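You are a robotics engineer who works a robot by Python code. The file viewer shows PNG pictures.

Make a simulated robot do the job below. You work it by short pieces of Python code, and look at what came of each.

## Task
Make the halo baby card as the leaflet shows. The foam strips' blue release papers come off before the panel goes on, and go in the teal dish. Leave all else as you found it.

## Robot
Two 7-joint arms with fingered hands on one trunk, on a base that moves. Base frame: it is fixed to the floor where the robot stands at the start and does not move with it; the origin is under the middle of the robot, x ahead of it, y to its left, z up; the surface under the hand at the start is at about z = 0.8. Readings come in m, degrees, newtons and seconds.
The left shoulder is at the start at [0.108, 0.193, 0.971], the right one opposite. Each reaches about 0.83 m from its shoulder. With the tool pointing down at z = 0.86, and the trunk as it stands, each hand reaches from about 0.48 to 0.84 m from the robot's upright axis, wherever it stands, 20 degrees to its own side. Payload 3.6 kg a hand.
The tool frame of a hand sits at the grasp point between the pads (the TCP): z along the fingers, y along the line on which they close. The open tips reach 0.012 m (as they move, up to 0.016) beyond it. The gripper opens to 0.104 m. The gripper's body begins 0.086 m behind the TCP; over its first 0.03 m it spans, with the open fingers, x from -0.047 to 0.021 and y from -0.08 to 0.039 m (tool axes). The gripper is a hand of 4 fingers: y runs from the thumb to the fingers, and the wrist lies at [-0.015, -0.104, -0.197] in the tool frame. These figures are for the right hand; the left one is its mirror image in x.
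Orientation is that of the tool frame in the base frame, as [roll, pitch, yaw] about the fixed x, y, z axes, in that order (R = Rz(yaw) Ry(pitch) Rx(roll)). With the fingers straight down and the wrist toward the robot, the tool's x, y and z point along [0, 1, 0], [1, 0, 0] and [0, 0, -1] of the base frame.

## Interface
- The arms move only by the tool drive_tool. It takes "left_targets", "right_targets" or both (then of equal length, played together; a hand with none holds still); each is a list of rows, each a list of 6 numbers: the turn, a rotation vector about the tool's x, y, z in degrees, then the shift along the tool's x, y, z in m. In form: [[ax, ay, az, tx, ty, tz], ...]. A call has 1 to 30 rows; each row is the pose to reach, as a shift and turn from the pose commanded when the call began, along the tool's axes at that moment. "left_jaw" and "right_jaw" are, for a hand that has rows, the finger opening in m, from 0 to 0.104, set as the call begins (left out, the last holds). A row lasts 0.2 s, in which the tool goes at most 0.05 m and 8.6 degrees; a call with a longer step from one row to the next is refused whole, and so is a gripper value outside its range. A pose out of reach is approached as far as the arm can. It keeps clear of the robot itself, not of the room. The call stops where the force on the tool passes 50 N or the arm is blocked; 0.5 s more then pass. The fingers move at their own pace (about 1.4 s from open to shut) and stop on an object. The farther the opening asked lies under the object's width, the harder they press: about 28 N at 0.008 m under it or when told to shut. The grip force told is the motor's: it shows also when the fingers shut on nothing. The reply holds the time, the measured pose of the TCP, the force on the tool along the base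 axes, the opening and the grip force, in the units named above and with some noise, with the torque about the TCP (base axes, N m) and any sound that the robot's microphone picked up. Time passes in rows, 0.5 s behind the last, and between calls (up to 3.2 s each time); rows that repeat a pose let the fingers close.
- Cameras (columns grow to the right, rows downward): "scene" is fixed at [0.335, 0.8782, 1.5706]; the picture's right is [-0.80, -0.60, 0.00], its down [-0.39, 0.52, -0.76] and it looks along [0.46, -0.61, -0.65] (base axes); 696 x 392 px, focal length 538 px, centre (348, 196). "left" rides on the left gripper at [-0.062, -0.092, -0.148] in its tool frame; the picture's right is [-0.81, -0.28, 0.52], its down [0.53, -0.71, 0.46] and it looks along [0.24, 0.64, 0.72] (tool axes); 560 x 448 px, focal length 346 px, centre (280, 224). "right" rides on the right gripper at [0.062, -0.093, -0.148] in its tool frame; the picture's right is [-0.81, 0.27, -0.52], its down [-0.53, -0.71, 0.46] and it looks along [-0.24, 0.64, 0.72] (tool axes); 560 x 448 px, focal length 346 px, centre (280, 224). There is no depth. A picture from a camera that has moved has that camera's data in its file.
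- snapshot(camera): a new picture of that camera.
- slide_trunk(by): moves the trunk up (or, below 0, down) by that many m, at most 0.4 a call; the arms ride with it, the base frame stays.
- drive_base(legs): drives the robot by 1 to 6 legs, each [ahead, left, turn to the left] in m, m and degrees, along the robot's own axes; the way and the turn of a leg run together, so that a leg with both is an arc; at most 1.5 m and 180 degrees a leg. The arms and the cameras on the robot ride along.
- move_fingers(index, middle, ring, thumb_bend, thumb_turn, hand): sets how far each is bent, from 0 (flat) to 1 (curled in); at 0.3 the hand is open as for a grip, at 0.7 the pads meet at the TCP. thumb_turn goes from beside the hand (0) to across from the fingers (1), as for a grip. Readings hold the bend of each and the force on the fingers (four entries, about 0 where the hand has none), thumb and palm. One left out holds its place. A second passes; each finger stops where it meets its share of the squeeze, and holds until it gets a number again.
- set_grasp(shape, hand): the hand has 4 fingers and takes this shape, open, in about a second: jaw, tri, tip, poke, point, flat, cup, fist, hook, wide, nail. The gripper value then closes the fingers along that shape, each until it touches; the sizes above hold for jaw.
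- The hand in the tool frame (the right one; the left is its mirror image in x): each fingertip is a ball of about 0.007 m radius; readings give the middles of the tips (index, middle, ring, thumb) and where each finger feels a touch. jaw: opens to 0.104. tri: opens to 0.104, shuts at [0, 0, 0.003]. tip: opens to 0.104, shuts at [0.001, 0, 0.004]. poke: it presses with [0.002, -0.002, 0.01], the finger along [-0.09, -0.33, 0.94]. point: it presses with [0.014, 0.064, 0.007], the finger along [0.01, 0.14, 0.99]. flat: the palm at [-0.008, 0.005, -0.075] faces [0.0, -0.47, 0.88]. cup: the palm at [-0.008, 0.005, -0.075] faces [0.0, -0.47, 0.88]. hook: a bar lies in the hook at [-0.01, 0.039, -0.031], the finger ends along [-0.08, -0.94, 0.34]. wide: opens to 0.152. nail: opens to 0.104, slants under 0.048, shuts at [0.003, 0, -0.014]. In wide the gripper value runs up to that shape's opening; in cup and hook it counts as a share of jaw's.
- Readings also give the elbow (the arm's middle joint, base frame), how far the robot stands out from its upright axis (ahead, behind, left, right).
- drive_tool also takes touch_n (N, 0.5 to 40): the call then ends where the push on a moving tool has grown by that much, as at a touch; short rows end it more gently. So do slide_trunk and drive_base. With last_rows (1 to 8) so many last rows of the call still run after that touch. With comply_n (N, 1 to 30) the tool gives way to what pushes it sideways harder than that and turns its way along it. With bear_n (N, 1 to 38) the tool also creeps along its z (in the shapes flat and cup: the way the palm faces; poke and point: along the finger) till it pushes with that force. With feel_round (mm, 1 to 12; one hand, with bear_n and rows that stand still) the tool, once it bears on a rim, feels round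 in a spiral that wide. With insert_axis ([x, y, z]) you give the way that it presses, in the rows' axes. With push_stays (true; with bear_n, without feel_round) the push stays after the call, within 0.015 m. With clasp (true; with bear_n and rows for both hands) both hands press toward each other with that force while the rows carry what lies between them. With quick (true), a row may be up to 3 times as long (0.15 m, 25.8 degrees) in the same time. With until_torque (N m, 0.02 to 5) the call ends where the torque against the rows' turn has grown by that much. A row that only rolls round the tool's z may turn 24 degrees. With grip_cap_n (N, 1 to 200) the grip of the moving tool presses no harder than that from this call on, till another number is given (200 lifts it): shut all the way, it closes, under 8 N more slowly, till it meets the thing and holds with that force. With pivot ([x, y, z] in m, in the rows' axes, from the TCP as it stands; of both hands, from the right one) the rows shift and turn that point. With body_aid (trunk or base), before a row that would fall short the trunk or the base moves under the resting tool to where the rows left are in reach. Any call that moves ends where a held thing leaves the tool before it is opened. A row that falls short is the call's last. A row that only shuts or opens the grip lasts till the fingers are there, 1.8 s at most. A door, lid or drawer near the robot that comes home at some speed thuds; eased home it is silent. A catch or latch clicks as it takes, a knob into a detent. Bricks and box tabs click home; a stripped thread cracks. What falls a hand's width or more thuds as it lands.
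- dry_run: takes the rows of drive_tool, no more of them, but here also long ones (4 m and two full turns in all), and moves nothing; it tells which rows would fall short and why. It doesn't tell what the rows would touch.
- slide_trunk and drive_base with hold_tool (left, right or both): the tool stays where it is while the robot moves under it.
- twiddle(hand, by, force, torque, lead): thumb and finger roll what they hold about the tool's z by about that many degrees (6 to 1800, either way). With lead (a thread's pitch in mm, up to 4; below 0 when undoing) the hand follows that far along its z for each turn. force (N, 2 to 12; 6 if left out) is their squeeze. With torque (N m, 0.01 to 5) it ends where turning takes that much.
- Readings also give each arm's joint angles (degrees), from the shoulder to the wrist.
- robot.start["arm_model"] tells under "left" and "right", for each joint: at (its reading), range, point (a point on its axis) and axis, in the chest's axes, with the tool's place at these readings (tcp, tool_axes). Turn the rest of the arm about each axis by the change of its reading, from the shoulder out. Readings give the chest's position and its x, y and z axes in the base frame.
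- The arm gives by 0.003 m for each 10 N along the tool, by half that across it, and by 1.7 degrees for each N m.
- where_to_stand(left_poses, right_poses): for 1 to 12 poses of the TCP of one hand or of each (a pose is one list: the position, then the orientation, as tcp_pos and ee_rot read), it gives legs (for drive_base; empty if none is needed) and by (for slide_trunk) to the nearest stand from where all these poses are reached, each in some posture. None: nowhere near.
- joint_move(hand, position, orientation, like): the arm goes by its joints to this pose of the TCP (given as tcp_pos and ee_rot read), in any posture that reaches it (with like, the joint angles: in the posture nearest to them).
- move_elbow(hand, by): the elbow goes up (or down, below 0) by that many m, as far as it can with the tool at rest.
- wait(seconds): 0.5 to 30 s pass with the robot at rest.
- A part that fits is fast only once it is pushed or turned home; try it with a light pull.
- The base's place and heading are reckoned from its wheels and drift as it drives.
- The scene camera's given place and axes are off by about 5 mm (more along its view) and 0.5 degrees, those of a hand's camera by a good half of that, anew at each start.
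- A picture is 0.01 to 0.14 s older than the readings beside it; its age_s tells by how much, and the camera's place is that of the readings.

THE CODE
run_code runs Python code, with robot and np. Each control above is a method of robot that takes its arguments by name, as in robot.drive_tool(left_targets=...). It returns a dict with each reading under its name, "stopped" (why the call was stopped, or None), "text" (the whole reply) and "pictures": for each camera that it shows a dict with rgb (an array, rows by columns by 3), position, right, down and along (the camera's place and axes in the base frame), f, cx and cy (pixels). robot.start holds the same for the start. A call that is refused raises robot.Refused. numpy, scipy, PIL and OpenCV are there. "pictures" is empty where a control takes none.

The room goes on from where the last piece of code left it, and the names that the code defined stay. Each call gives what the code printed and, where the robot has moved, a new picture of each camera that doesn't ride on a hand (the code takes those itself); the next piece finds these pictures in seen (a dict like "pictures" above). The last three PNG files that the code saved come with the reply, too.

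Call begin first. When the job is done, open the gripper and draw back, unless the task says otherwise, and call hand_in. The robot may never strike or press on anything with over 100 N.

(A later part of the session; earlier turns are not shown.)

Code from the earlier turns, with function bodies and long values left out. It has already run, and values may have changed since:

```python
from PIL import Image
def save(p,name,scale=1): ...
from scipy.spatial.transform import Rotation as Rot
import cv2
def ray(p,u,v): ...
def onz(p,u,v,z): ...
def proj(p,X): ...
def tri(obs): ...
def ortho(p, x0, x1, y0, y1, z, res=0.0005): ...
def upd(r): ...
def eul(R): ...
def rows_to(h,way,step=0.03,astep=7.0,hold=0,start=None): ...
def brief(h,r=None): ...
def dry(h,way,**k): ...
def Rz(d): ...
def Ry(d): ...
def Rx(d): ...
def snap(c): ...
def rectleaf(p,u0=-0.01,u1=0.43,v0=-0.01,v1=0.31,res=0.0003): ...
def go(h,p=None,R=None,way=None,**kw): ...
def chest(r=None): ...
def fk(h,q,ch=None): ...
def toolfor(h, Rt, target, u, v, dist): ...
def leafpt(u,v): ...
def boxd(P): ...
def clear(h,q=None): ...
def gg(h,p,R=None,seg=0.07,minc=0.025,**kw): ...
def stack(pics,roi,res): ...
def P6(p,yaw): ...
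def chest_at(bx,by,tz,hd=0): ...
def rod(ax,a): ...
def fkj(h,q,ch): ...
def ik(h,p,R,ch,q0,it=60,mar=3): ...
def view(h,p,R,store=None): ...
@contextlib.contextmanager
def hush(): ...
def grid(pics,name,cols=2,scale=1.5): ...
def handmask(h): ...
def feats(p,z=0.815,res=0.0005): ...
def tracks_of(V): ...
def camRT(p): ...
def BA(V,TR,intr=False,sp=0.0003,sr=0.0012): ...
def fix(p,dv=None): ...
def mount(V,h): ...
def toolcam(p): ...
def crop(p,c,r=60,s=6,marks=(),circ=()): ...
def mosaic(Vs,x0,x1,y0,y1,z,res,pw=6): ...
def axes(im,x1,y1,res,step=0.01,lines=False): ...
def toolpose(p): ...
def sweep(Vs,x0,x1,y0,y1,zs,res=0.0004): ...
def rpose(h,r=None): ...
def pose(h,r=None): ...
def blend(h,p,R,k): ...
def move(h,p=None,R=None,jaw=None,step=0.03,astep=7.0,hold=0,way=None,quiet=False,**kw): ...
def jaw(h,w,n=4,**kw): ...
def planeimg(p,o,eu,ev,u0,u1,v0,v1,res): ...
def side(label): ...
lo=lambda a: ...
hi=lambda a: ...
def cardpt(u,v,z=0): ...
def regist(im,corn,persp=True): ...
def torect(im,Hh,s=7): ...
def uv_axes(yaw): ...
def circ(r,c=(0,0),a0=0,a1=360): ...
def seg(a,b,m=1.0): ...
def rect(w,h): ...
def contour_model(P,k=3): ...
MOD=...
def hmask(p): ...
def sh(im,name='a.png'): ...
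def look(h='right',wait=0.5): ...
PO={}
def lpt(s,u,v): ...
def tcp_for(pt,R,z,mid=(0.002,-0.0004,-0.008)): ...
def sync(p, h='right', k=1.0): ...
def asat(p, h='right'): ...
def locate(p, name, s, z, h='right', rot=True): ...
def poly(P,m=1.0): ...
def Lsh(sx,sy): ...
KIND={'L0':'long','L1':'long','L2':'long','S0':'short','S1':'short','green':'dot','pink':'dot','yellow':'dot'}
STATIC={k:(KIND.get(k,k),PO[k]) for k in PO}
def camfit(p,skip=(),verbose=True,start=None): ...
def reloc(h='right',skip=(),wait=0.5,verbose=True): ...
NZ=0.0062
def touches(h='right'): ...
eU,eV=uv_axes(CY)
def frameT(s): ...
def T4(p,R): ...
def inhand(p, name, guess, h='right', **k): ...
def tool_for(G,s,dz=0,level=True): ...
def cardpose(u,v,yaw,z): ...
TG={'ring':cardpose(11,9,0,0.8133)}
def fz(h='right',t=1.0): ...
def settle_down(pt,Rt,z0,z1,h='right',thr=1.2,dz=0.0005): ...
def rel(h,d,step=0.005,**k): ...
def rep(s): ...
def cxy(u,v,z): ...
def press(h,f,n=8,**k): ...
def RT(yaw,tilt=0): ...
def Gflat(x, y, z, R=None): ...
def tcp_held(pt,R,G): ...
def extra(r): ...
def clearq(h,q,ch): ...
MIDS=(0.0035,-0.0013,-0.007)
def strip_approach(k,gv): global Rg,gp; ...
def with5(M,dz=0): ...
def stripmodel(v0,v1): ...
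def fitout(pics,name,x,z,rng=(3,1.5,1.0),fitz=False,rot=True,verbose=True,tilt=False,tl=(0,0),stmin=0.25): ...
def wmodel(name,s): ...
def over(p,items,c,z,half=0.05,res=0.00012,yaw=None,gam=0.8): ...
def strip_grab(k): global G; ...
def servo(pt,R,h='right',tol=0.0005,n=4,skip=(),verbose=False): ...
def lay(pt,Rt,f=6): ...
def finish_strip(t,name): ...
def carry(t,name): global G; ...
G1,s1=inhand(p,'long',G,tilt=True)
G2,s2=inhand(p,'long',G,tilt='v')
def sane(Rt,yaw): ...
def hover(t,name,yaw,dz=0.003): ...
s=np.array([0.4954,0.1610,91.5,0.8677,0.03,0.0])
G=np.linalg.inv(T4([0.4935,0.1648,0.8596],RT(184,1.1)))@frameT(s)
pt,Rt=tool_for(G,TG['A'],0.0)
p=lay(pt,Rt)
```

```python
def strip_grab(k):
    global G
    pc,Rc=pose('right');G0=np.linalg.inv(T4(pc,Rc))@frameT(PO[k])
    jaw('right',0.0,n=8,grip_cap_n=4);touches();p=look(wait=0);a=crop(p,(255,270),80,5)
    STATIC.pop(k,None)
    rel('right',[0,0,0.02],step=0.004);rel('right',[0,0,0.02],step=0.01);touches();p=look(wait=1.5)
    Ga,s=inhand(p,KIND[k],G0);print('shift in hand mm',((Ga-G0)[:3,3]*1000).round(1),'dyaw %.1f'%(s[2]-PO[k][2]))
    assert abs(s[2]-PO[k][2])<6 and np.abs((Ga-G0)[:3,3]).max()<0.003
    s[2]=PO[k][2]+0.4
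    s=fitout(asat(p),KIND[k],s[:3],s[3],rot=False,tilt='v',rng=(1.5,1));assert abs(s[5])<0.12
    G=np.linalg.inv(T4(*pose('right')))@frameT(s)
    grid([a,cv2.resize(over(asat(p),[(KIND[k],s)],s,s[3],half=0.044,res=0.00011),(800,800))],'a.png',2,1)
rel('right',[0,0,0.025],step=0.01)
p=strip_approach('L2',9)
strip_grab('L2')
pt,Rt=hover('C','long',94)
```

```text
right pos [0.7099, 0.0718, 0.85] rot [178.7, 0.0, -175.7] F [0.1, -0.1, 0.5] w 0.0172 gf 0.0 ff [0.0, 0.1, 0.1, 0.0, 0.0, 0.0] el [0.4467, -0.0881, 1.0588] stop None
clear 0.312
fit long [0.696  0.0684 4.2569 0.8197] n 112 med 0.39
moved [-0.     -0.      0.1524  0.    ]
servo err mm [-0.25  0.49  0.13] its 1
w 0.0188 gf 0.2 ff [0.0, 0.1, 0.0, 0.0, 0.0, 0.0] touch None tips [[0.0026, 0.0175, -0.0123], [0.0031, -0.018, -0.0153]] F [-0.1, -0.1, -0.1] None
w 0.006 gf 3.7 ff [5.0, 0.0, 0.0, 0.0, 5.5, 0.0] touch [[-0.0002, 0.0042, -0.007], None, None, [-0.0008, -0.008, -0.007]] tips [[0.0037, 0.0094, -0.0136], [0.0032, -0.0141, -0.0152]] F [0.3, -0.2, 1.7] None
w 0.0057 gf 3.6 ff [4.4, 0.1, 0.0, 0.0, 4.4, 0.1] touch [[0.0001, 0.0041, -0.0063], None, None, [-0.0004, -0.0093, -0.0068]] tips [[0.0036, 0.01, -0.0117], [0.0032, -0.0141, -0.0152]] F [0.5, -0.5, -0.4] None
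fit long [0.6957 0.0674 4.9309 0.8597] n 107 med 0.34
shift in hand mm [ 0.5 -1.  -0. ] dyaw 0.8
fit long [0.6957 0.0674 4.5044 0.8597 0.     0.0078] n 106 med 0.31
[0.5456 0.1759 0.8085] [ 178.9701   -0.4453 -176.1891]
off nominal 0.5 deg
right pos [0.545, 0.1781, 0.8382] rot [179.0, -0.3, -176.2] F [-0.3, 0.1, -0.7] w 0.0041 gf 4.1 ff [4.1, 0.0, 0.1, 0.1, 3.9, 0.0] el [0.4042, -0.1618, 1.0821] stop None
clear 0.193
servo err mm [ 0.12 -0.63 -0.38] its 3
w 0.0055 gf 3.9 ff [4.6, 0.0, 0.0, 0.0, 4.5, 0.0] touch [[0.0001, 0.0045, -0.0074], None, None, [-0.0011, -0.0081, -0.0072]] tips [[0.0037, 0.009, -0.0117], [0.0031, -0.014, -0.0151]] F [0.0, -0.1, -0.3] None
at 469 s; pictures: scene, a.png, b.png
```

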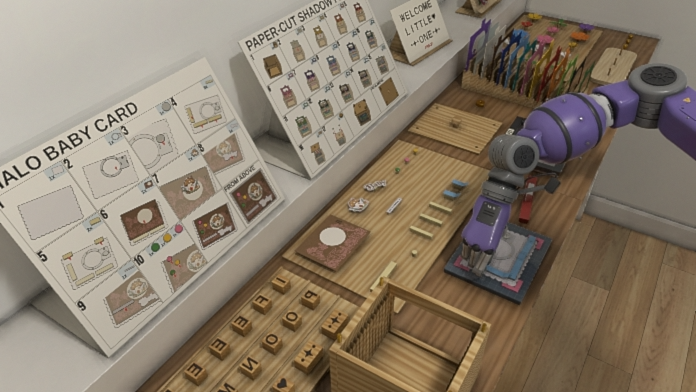

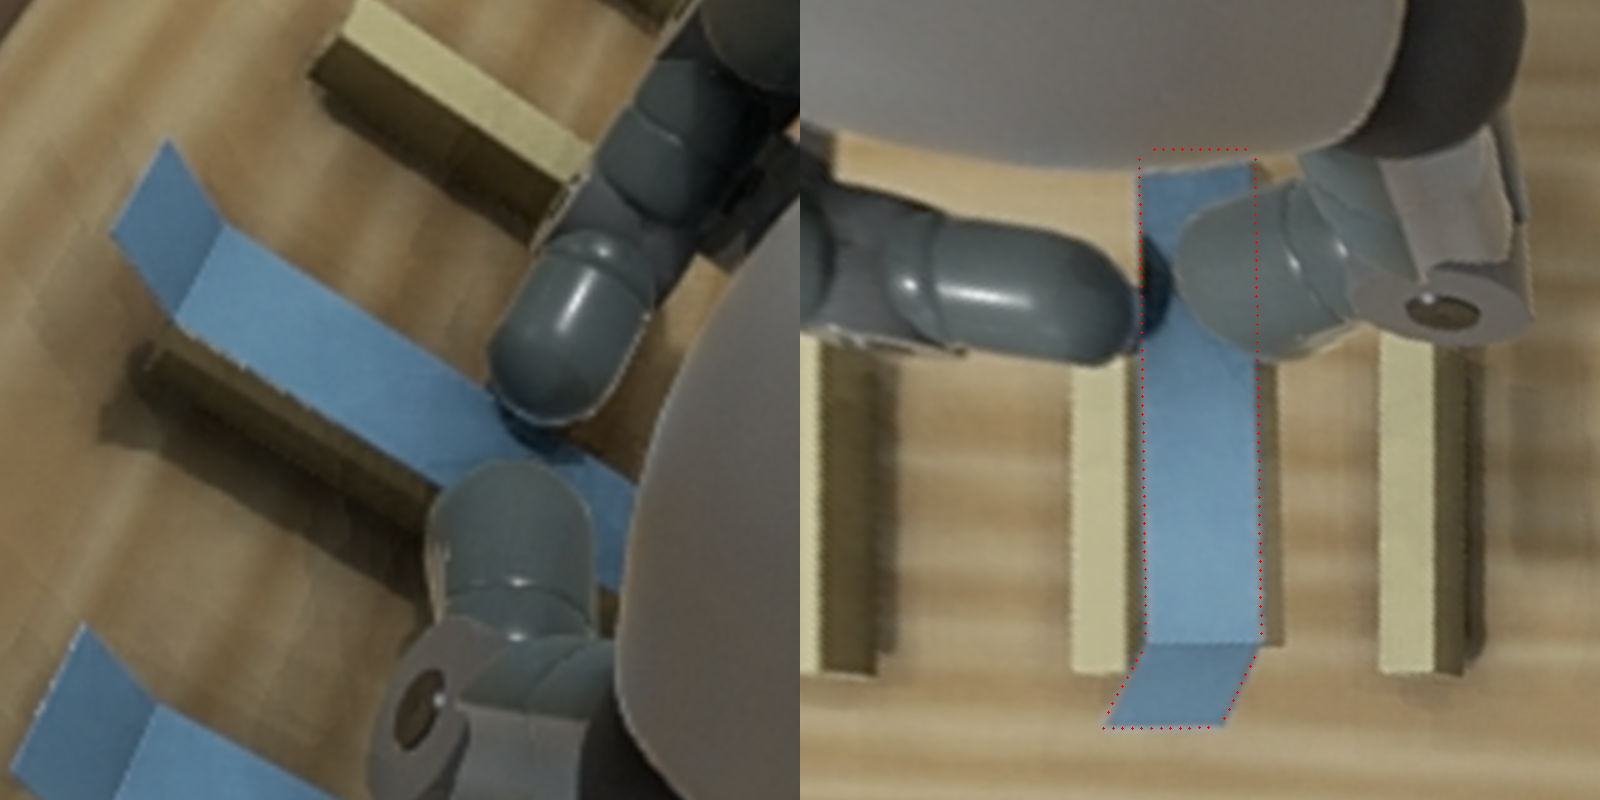

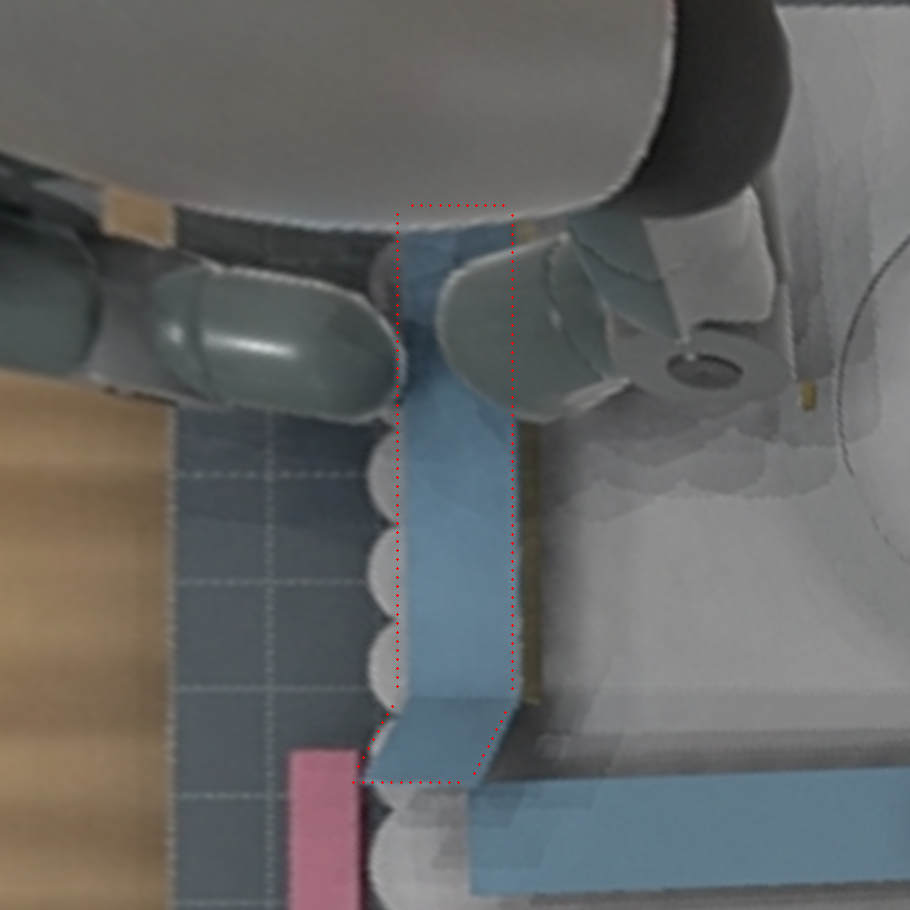

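```python
p=lay(pt,Rt)
finish_strip('C','long');Image.open('b.png').save('c.png')
rel('right',[0,0,0.025],step=0.01)
p=strip_approach('S0',3)
strip_grab('S0')
pt,Rt=hover('D','short',4)
```

```text
z 0.8103 [-0.2, 0.5, 0.3] [4.7, 0.1, 0.0, 0.0, 4.5, 0.0] []
z 0.8095 [0.4, -0.2, -0.7] [4.7, 0.0, 0.0, 0.1, 4.5, 0.1] []
z 0.8087 [0.3, -0.1, 0.5] [5.1, 0.0, 0.0, 0.1, 4.7, 0.0] []
z 0.8079 [-1.3, 0.6, 2.7] [6.0, 0.1, 0.0, 0.1, 4.6, 0.0] []
camfit n 633 d [ 0.01 -0.03  0.57  1.01  0.9   0.55] sd [0.15 0.16 0.18] tool [0.5449 0.1757 0.8088] cmd [0.5457 0.1753 0.8079]
w 0.0066 gf 4.0 ff [8.4, 0.1, 0.1, 0.1, 7.4, 0.2] touch [[0.0016, 0.0038, -0.0086], None, None, [0.0007, -0.0086, -0.0082]] tips [[0.004, 0.0086, -0.0133], [0.0031, -0.014, -0.0151]] F [-0.8, -0.1, 5.8] None
[0.5438, 0.1767, 0.8069] []
[]
w 0.0169 gf 0.1 ff [0.0, 0.0, 0.1, 0.1, 0.0, 0.1] touch None tips [[0.0032, 0.0156, -0.0126], [0.0032, -0.017, -0.0151]] F [0.3, -0.5, 0.5] None
fit long [0.5323 0.173  3.2774 0.8167] n 153 med 0.16
u -55.9 v -1.2 yaw -0.8 | target u -55.0 v -0.4 yaw 0.0
right pos [0.7075, 0.024, 0.8473] rot [178.8, -0.3, -176.0] F [0.2, 0.0, -0.6] w 0.0169 gf 0.0 ff [0.0, 0.0, 0.0, 0.0, 0.0, 0.1] el [0.4432, -0.101, 1.0588] stop None
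clear 0.357
fit short [0.7    0.0237 4.2083 0.8197] n 70 med 0.20
moved [0.0001 0.     0.1796 0.    ]
servo err mm [ 0.15 -0.02 -0.2 ] its 3
w 0.0196 gf 0.2 ff [0.0, 0.0, 0.0, 0.0, 0.1, 0.0] touch None tips [[0.003, 0.0167, -0.0141], [0.0032, -0.017, -0.0151]] F [-0.2, 0.8, 0.5] None
w 0.0072 gf 4.7 ff [4.1, 0.1, 0.0, 0.0, 3.8, 0.1] touch [[-0.0003, 0.0048, -0.0083], None, None, [-0.001, -0.008, -0.0068]] tips [[0.0038, 0.01, -0.0127], [0.0031, -0.0144, -0.0155]] F [0.1, 0.7, 2.3] None
w 0.0066 gf 3.8 ff [3.4, 0.0, 0.0, 0.0, 3.4, 0.0] touch [[0.0, 0.0042, -0.0072], None, None, [-0.0015, -0.0083, -0.0071]] tips [[0.0038, 0.01, -0.0127], [0.0031, -0.0144, -0.0155]] F [0.1, -0.2, -0.2] None
fit short [ 0.6986  0.0231 -1.2004  0.8597] n 65 med 0.28
shift in hand mm [ 1.3 -0.5 -0. ] dyaw -5.2
fit short [ 0.6969  0.0234  4.4287  0.8597  0.     -0.107 ] n 58 med 0.30
[0.5773 0.1555 0.8093] [179.1157   6.2332  93.6108]
off nominal 6.2 deg
right pos [0.577, 0.1556, 0.8392] rot [179.3, 6.5, 93.5] F [1.1, 0.0, 1.0] w 0.0069 gf 3.8 ff [4.3, 0.1, 0.1, 0.1, 4.5, 0.1] el [0.4262, -0.1135, 1.134] stop None
clear 0.155
servo err mm [ 0.1  -0.11  0.49] its 1
w 0.0069 gf 4.0 ff [4.5, 0.0, 0.0, 0.0, 4.5, 0.0] touch [[-0.0011, 0.0045, -0.0068], None, None, [-0.0004, -0.0077, -0.0082]] tips [[0.0038, 0.01, -0.0127], [0.0029, -0.0132, -0.0141]] F [-0.8, -0.6, 0.0] None
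at 505 s; pictures: scene, c.png, a.png, b.png
```

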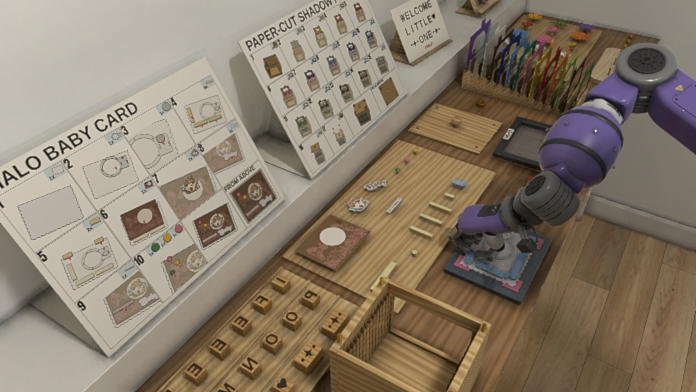

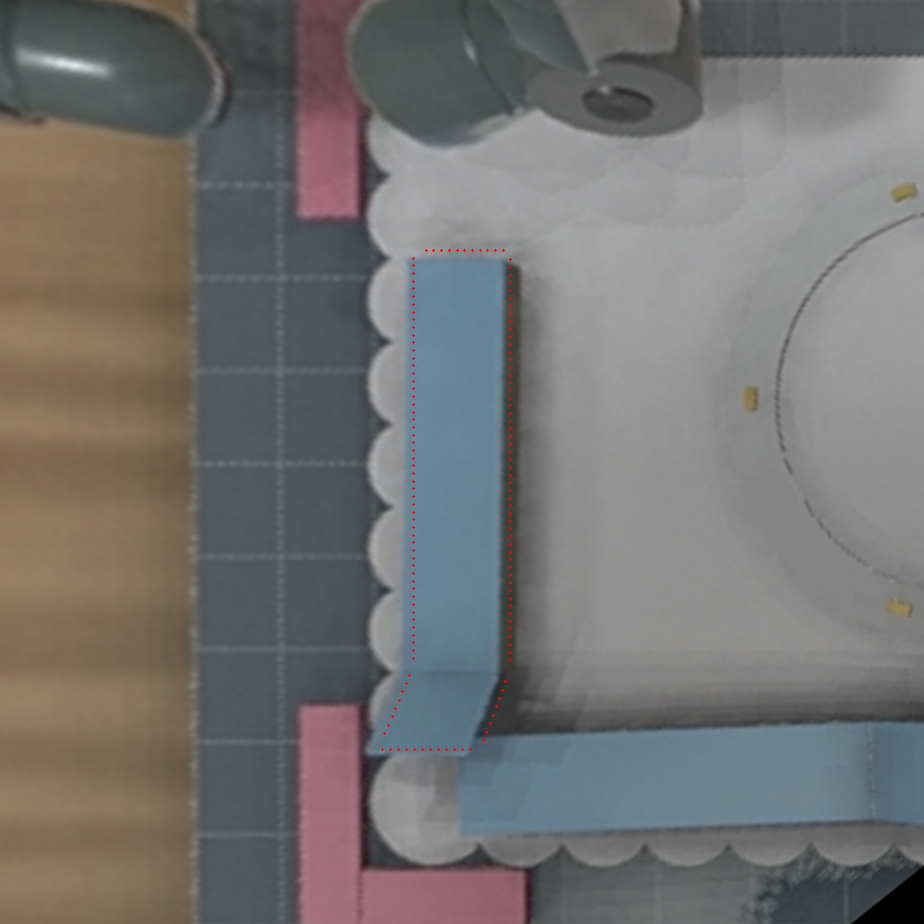

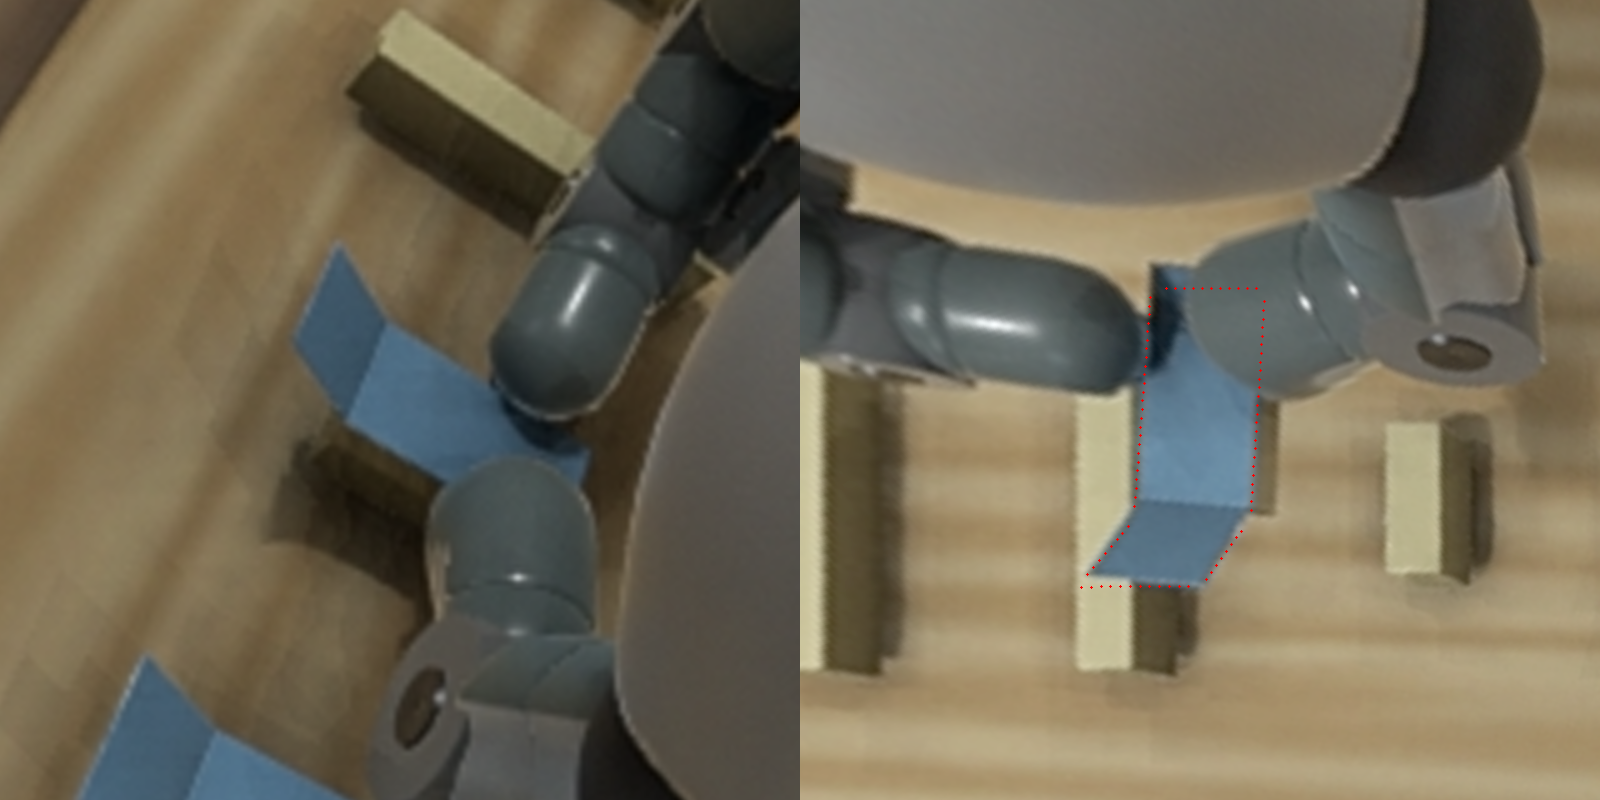

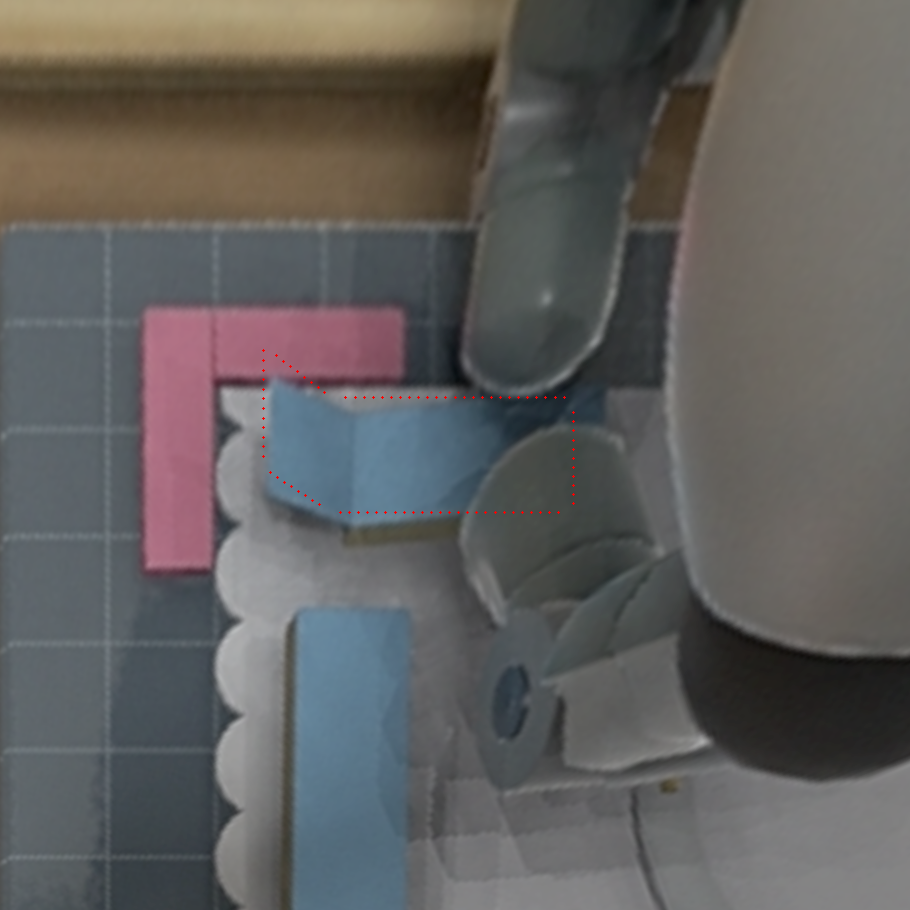

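```python
rel('right',[0,0,0.005])
def Gnom(gv): return np.linalg.inv(T4([0,0,0],RT(90,1.0)))@T4(RT(90,1.0)@[0.0035+gv/1000,-0.0012,-0.0080],np.stack([*uv_axes(0),[0,0,1]],1))
G=Gnom(3);pt,Rt=tool_for(G,TG['D'],0.0);print(pt,eul(Rt));sane(Rt,4)
move('right',pt+[0,0,0.007],Rt,quiet=True);p=servo(pt+[0,0,0.003],Rt);touches()
sh(over(p,[('short',TG['D']+[0,0,0,0.003])],TG['D'],TG['D'][3]+0.003,half=0.035,res=0.00008),'b.png')
```

```text
[0.577  0.1594 0.8087] [179.     0.    94.05]
off nominal 0.0 deg
servo err mm [ 0.1  -0.11  0.17] its 1
w 0.0069 gf 3.6 ff [4.4, 0.0, 0.0, 0.0, 4.4, 0.0] touch [[-0.0007, 0.0051, -0.0068], None, None, [-0.001, -0.0081, -0.0081]] tips [[0.0038, 0.01, -0.0127], [0.0029, -0.0132, -0.0141]] F [-0.4, 0.4, 0.1] None
at 509 s; pictures: scene, b.png
```

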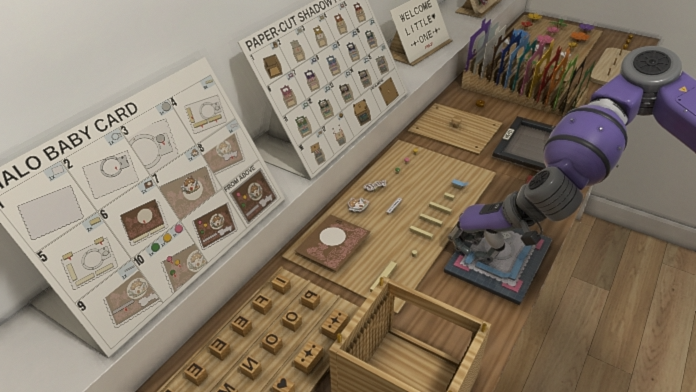

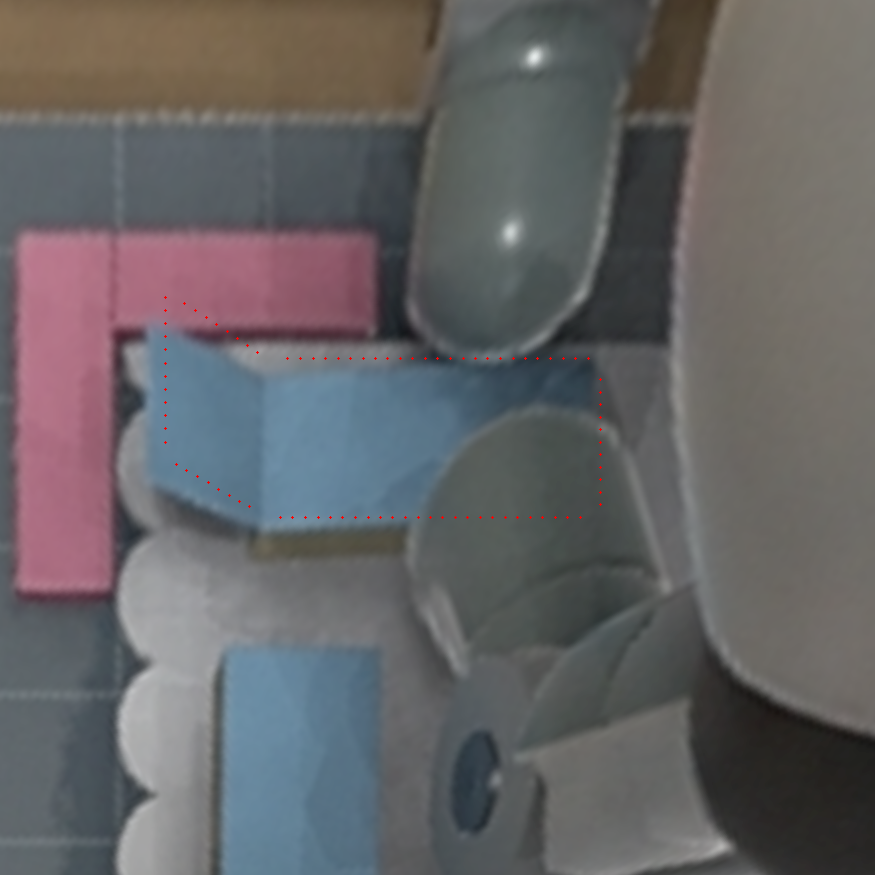

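```python
rel('right',eU*0.0007)
p=lay(pt,Rt)
finish_strip('D','short');Image.open('b.png').save('c.png')
rel('right',[0,0,0.025],step=0.01)
p=strip_approach('S1',-3)
jaw('right',0.0,n=8,grip_cap_n=4);touches();p=look(wait=0);a=crop(p,(255,270),80,5);STATIC.pop('S1')
rel('right',[0,0,0.02],step=0.004);rel('right',[0,0,0.02],step=0.01);touches();p=look(wait=1);grid([a,crop(p,(255,270),80,5)],'a.png',2,1)
G=Gnom(-3);pt,Rt=hover('E','short',4,dz=0.004)
```

```text
z 0.8111 [0.3, 0.6, 0.3] [4.4, 0.0, 0.0, 0.0, 4.4, 0.1] []
z 0.8103 [1.2, 0.6, -0.3] [4.2, 0.0, 0.0, 0.0, 4.0, 0.0] []
z 0.8095 [-0.2, -0.4, 1.0] [4.8, 0.0, 0.0, 0.0, 4.5, 0.1] []
z 0.8087 [0.3, -0.9, 0.1] [4.7, 0.0, 0.0, 0.0, 4.4, 0.0] []
z 0.8079 [-0.4, -0.6, 2.3] [5.2, 0.0, 0.0, 0.1, 4.9, 0.0] []
z 0.8071 [-1.9, -0.9, 5.1] [4.4, 0.1, 0.0, 0.0, 7.0, 0.0] []
camfit n 997 d [ 2.49 -0.08 -0.46  0.09 -0.09  0.44] sd [0.11 0.12 0.19] tool [0.577  0.1585 0.8078] cmd [0.5771 0.1586 0.8071]
w 0.0071 gf 4.0 ff [5.5, 0.1, 0.0, 0.1, 7.6, 0.1] touch [[0.0008, 0.0039, -0.0092], None, None, [0.0004, -0.0093, -0.0088]] tips [[0.0019, 0.0083, -0.0143], [0.0029, -0.0132, -0.0141]] F [-0.3, -0.9, 6.1] None
[0.5774, 0.1583, 0.8067] []
[]
w 0.0167 gf 0.1 ff [0.0, 0.0, 0.1, 0.0, 0.0, 0.0] touch None tips [[0.0026, 0.0159, -0.0132], [0.0026, -0.0162, -0.0149]] F [-0.2, 0.5, 0.2] None
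fit short [  0.5747   0.1646 -86.9703   0.8167] n 101 med 0.19
u -44.5 v 40.5 yaw -91.0 | target u -45.7 v 41.0 yaw -90.0
right pos [0.7029, -0.0193, 0.8496] rot [179.1, -0.1, -176.0] F [0.0, 0.2, 0.8] w 0.0167 gf 0.0 ff [0.0, 0.0, 0.0, 0.0, 0.0, 0.0] el [0.4378, -0.1163, 1.0608] stop None
clear 0.396
fit short [ 0.7034 -0.0212  4.6873  0.8197] n 61 med 0.19
moved [0.0004 0.     0.6341 0.    ]
servo err mm [ 0.17 -0.14 -0.01] its 0
w 0.0186 gf 0.1 ff [0.0, 0.0, 0.0, 0.1, 0.0, 0.0] touch None tips [[0.0033, 0.0171, -0.013], [0.0032, -0.0174, -0.0156]] F [-0.3, -0.6, -0.1] None
w 0.007 gf 4.0 ff [4.3, 0.0, 0.0, 0.0, 5.7, 0.0] touch [[0.001, 0.0039, -0.0079], None, None, [-0.0007, -0.0087, -0.0077]] tips [[0.004, 0.0092, -0.0131], [0.0023, -0.0143, -0.015]] F [0.5, -1.3, 2.5] None
w 0.0043 gf 4.4 ff [10.5, 0.0, 0.0, 0.0, 5.9, 0.0] touch [[0.0029, 0.0037, -0.0085], None, None, [0.0032, -0.0091, -0.0089]] tips [[0.0038, 0.0068, -0.0134], [0.0021, -0.013, -0.0163]] F [-0.2, 0.6, 0.0] None
[0.5833 0.0704 0.8087] [179.     0.    94.05]
off nominal 0.0 deg
right pos [0.688, -0.0044, 0.8471] rot [179.2, 0.0, 172.4] F [0.2, 0.5, -0.4] w 0.0 gf 2.9 ff [0.1, 0.0, 0.0, 0.0, 0.0, 0.1] el [0.4059, -0.1649, 1.0661] stop stopped in row 3 (right hand): the held thing left the tool; the commanded pose is now the measured one
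HALT clear 0.37925715872355215
right pos [0.688, -0.0044, 0.8471] rot [179.2, 0.0, 172.4] F [0.2, 0.5, -0.4] w 0.0 gf 2.9 ff [0.1, 0.0, 0.0, 0.0, 0.0, 0.1] el [0.4059, -0.1649, 1.0661] stop stopped in row 3 (right hand): the held thing left the tool; the commanded pose is now the measured one
Traceback (most recent call last):
  File "code66", line 9, in <module>
    G=Gnom(-3);pt,Rt=hover('E','short',4,dz=0.004)
                     ~~~~~^^^^^^^^^^^^^^^^^^^^^^^^
  File "code60", line 8, in hover
    assert gg('right',pt+[0,0,0.03],Rt,seg=0.12,step=0.02)
           ~~^^^^^^^^^^^^^^^^^^^^^^^^^^^^^^^^^^^^^^^^^^^^^
AssertionError
at 537 s; pictures: scene, b.png, c.png, a.png
```

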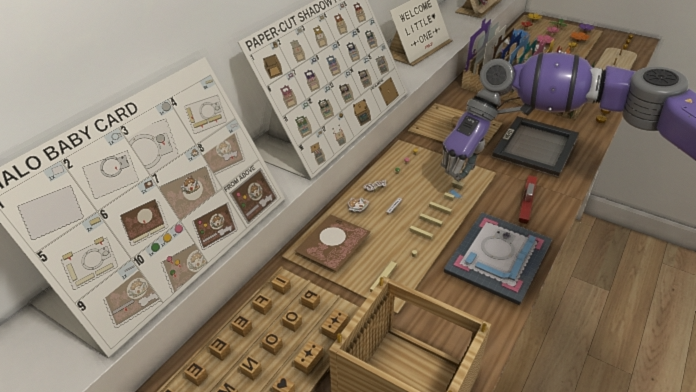

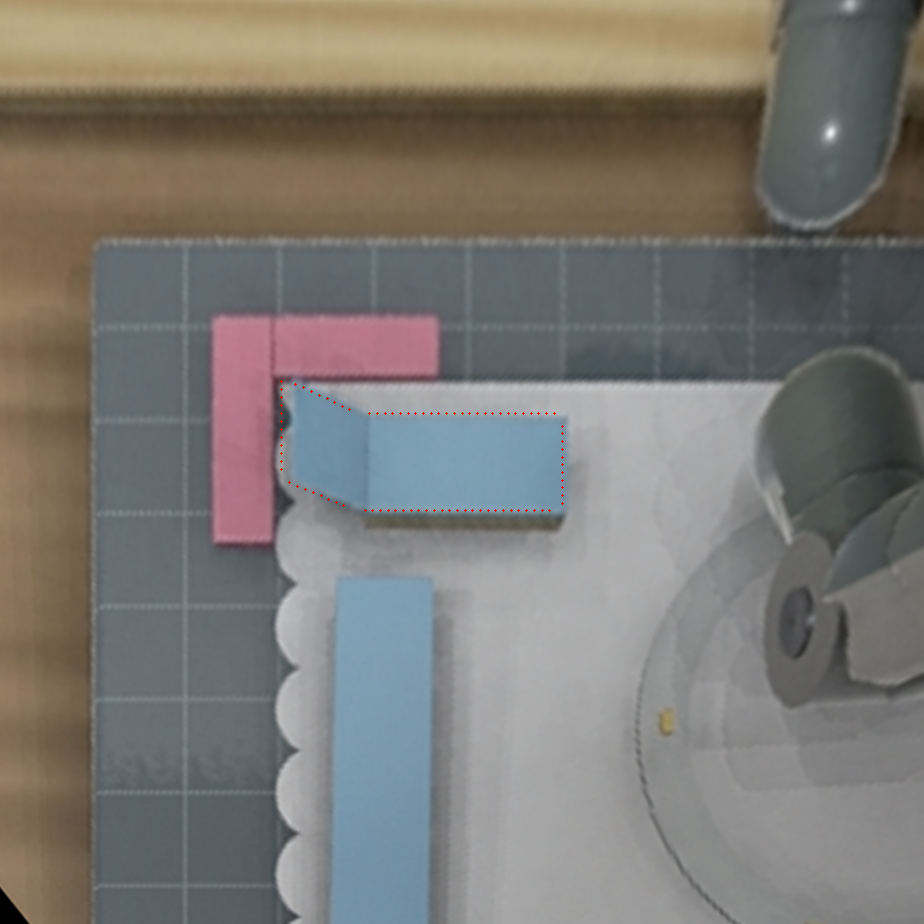

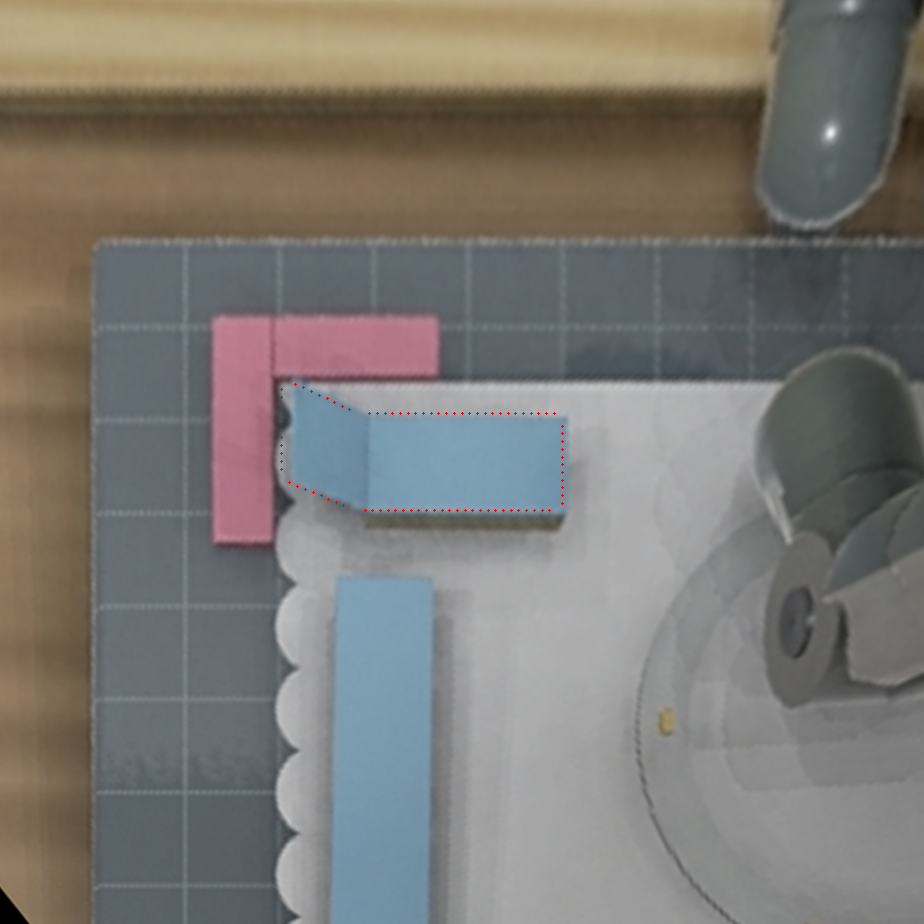

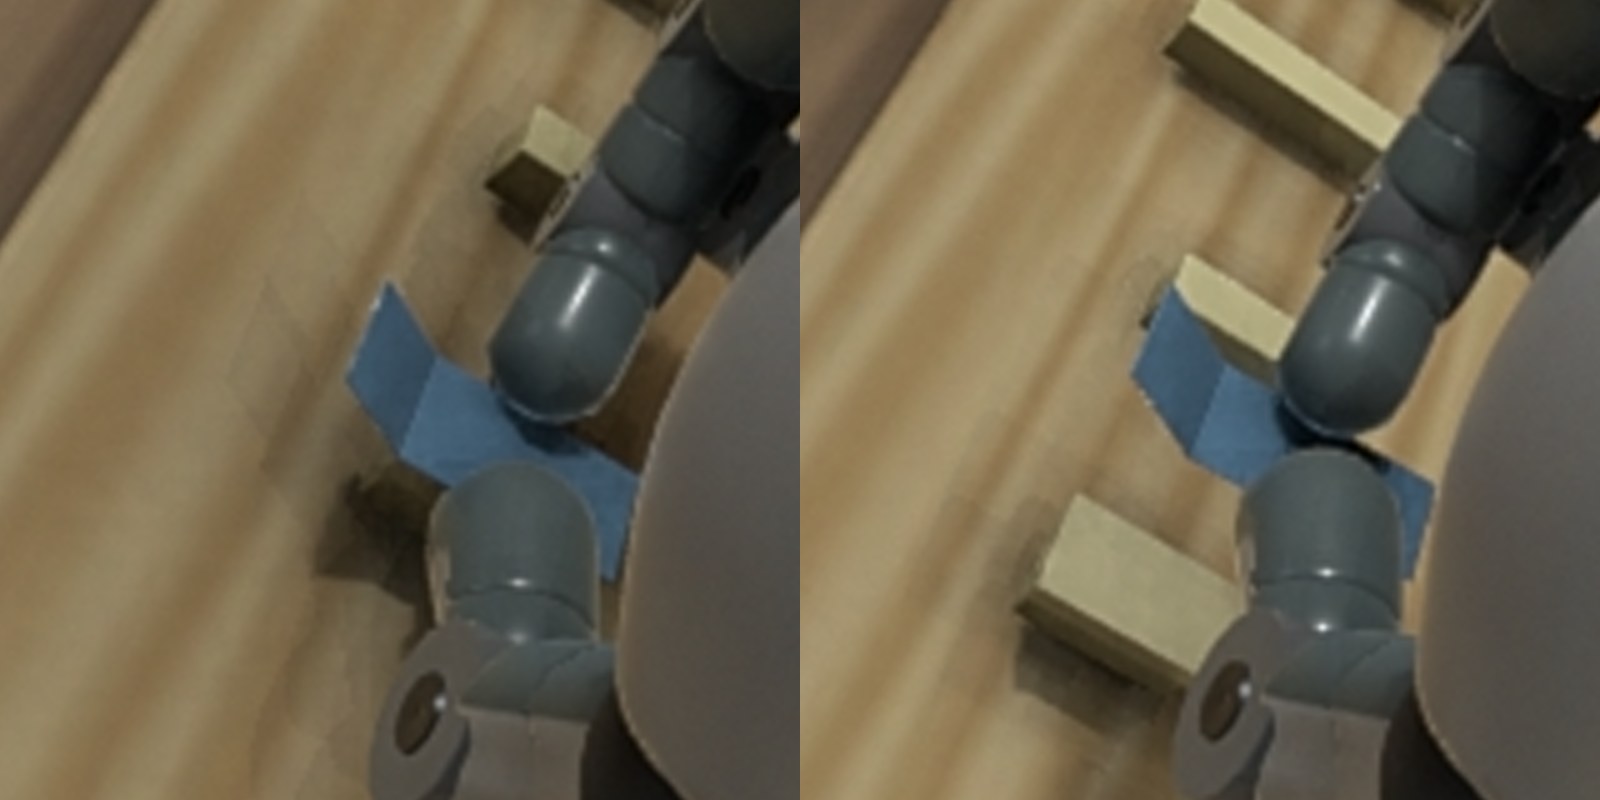

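```python
jaw('right',0.02)
PV=[]
with hush():
  for pp,R_0 in [([0.72,-0.02,0.86],RT(94)),([0.70,-0.05,0.86],RT(20))]:
    if gg('right',pp,R_0,seg=0.12): PV.append(reloc(verbose=False))
grid(PV,'a.png',2,1.6)
grid([over(p,[],[0.695,0.0],0.806,half=0.045,res=0.0001) for p in PV],'b.png',2,1)
```

```text
at 545 s; pictures: scene, a.png, b.png
```

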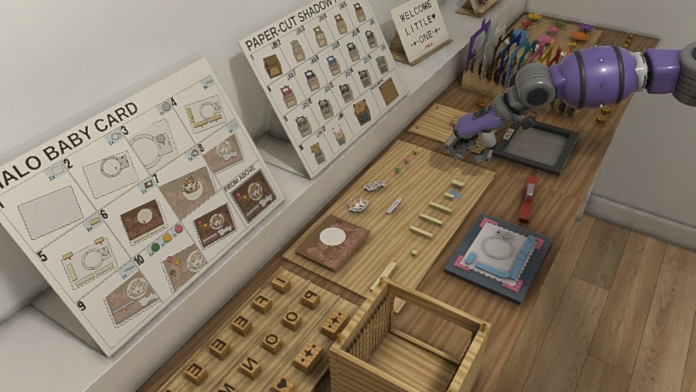

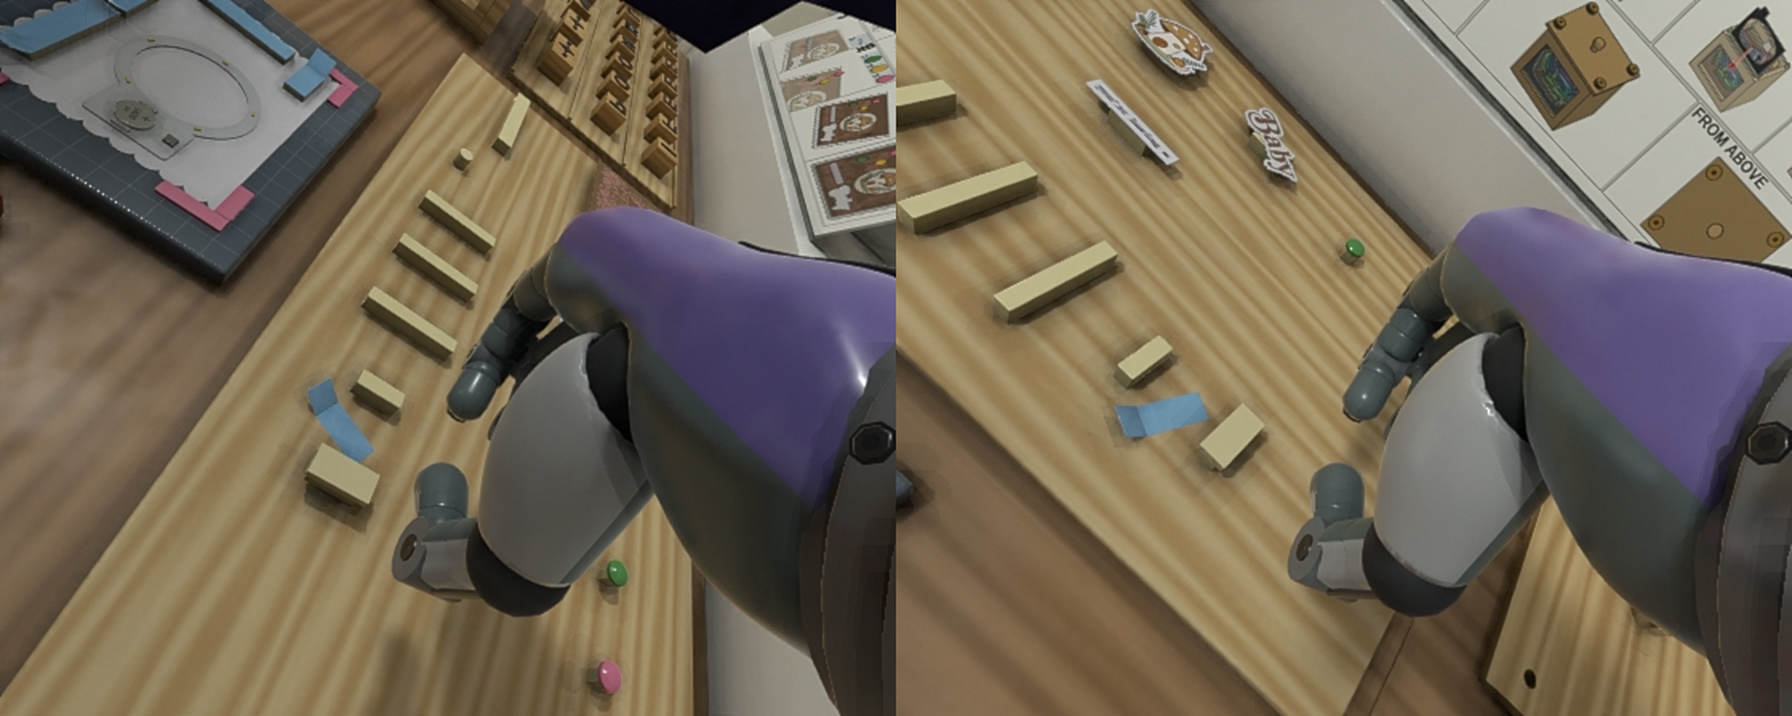

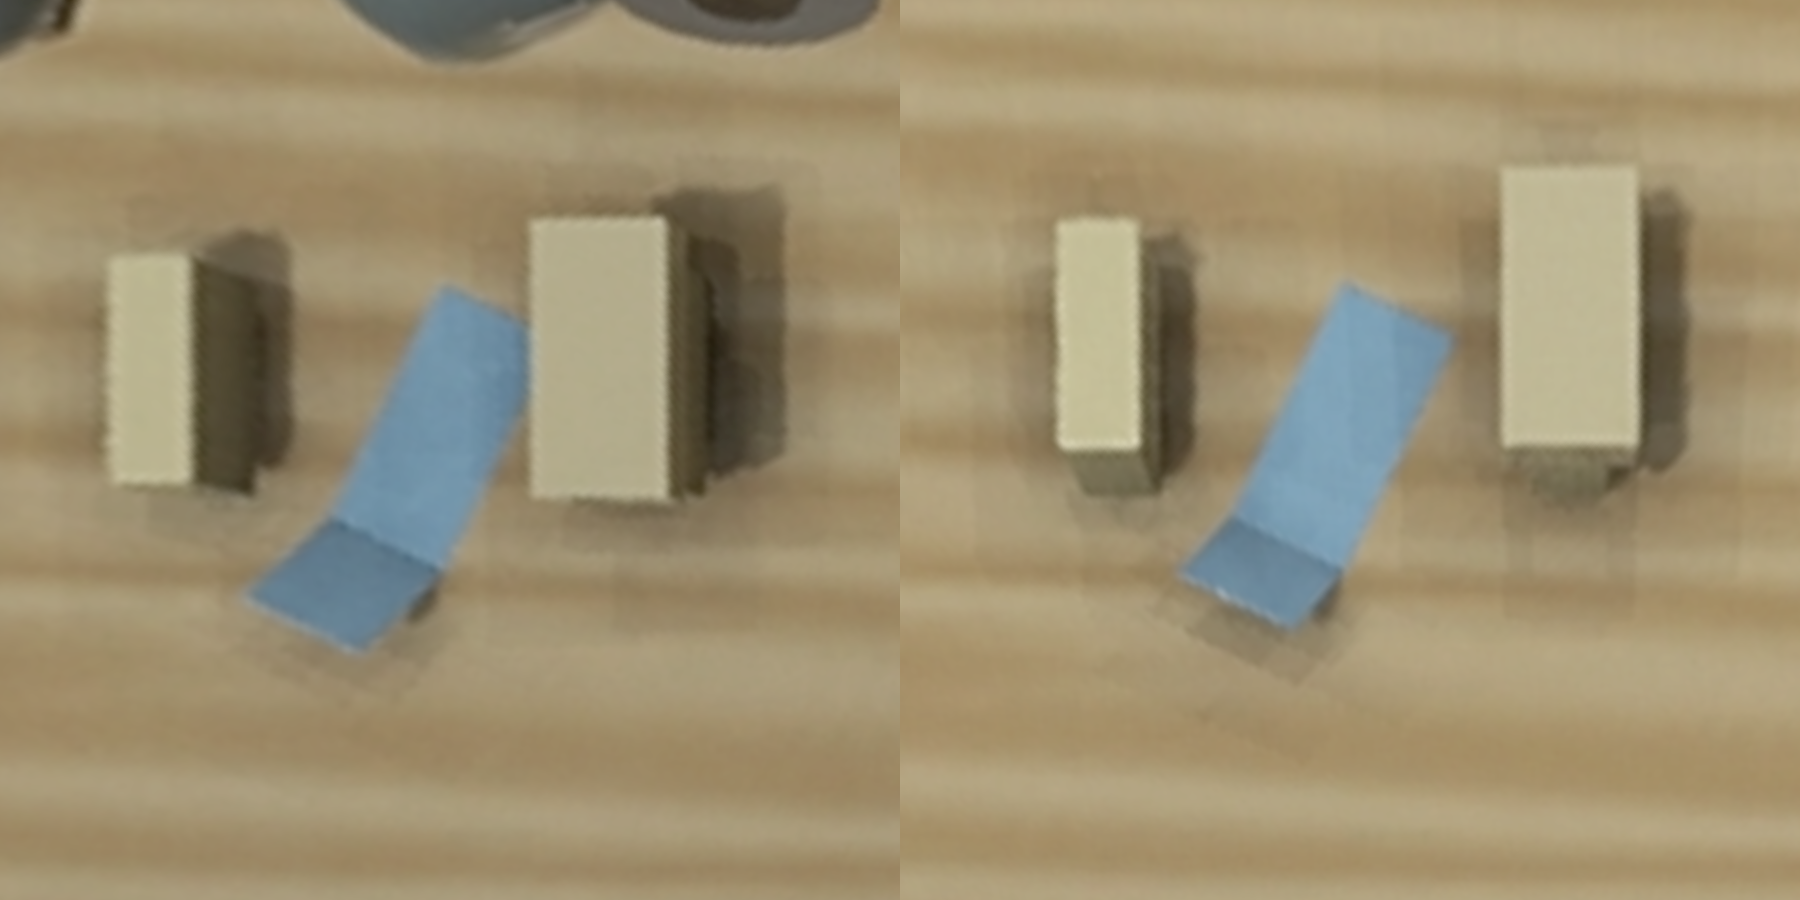

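```python
MOD['bare']=rect(12.7,26.2);MOD['bareL']=rect(12.7,54.2)
s=fitout(PV,'bare',lpt(PO['S1'],0,-0.2).tolist()[:2]+[4],0.8193,fitz=True);PO['E']=s
PO['paperE']=fitout(PV,'short',[0.698,-0.0015,-21],0.8058,fitz=True);STATIC['paperE']=('short',PO['paperE'])
Rg=RT(s[2]+90,1.0);gp=lpt(s,0,-4)
assert gg('right',tcp_for(gp,Rg,0.85,MIDS),Rg,seg=0.12)
move('right',tcp_for(gp,Rg,0.826,MIDS),Rg,step=0.01,quiet=True);reloc(verbose=False)
move('right',tcp_for(gp,Rg,0.815,MIDS),Rg,step=0.004,quiet=True);reloc(verbose=False)
p=servo(tcp_for(gp,Rg,0.815+0.0019-NZ,MIDS),Rg);touches()
G0=np.linalg.inv(T4(*pose('right')))@frameT(s)
jaw('right',0.0,n=8,grip_cap_n=4);touches();p=look(wait=0);a=crop(p,(255,270),80,5)
rel('right',[0,0,0.012],step=0.004);touches();p=look(wait=1);grid([a,crop(p,(255,270),80,5)],'a.png',2,1)
G,s=inhand(p,'bare',G0,rot=False);print((G-G0)[:3,3],G[:3,3])
```

```text
fit bare [ 0.7026 -0.0213  4.2056  0.8201] n 144 med 0.15
fit short [  0.6977   0.0008 -21.3911   0.8059] n 197 med 0.18
right pos [0.7014, -0.02, 0.8494] rot [178.9, 0.2, -175.5] F [-0.5, 0.1, 0.7] w 0.0196 gf 0.0 ff [0.0, 0.0, 0.1, 0.0, 0.1, 0.1] el [0.4349, -0.1193, 1.0573] stop None
clear 0.396
servo err mm [ 0.1  -0.25  0.44] its 0
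w 0.0196 gf 0.0 ff [0.1, 0.0, 0.1, 0.2, 0.1, 0.0] touch None tips [[0.0028, 0.0163, -0.0139], [0.002, -0.0185, -0.0149]] F [-0.5, 0.7, 0.0] None
w 0.0064 gf 4.8 ff [5.1, 0.1, 0.1, 0.1, 4.7, 0.1] touch [[-0.0005, 0.0041, -0.0079], None, None, [-0.0007, -0.0083, -0.0087]] tips [[0.0025, 0.0087, -0.0132], [0.0017, -0.0138, -0.0153]] F [-0.1, -0.7, 2.5] None
w 0.0053 gf 4.1 ff [4.1, 0.0, 0.0, 0.1, 4.2, 0.1] touch [[-0.0013, 0.0035, -0.0072], None, None, [-0.001, -0.0089, -0.0069]] tips [[0.0025, 0.0087, -0.0132], [0.0034, -0.0149, -0.0154]] F [0.1, 1.2, 0.7] None
fit bare [ 0.7011 -0.0238  4.2056  0.8321] n 26 med 0.26
[ 0.0016 -0.0024 -0.    ] [ 0.0012 -0.0034 -0.009 ]
at 558 s; pictures: scene, a.png
```

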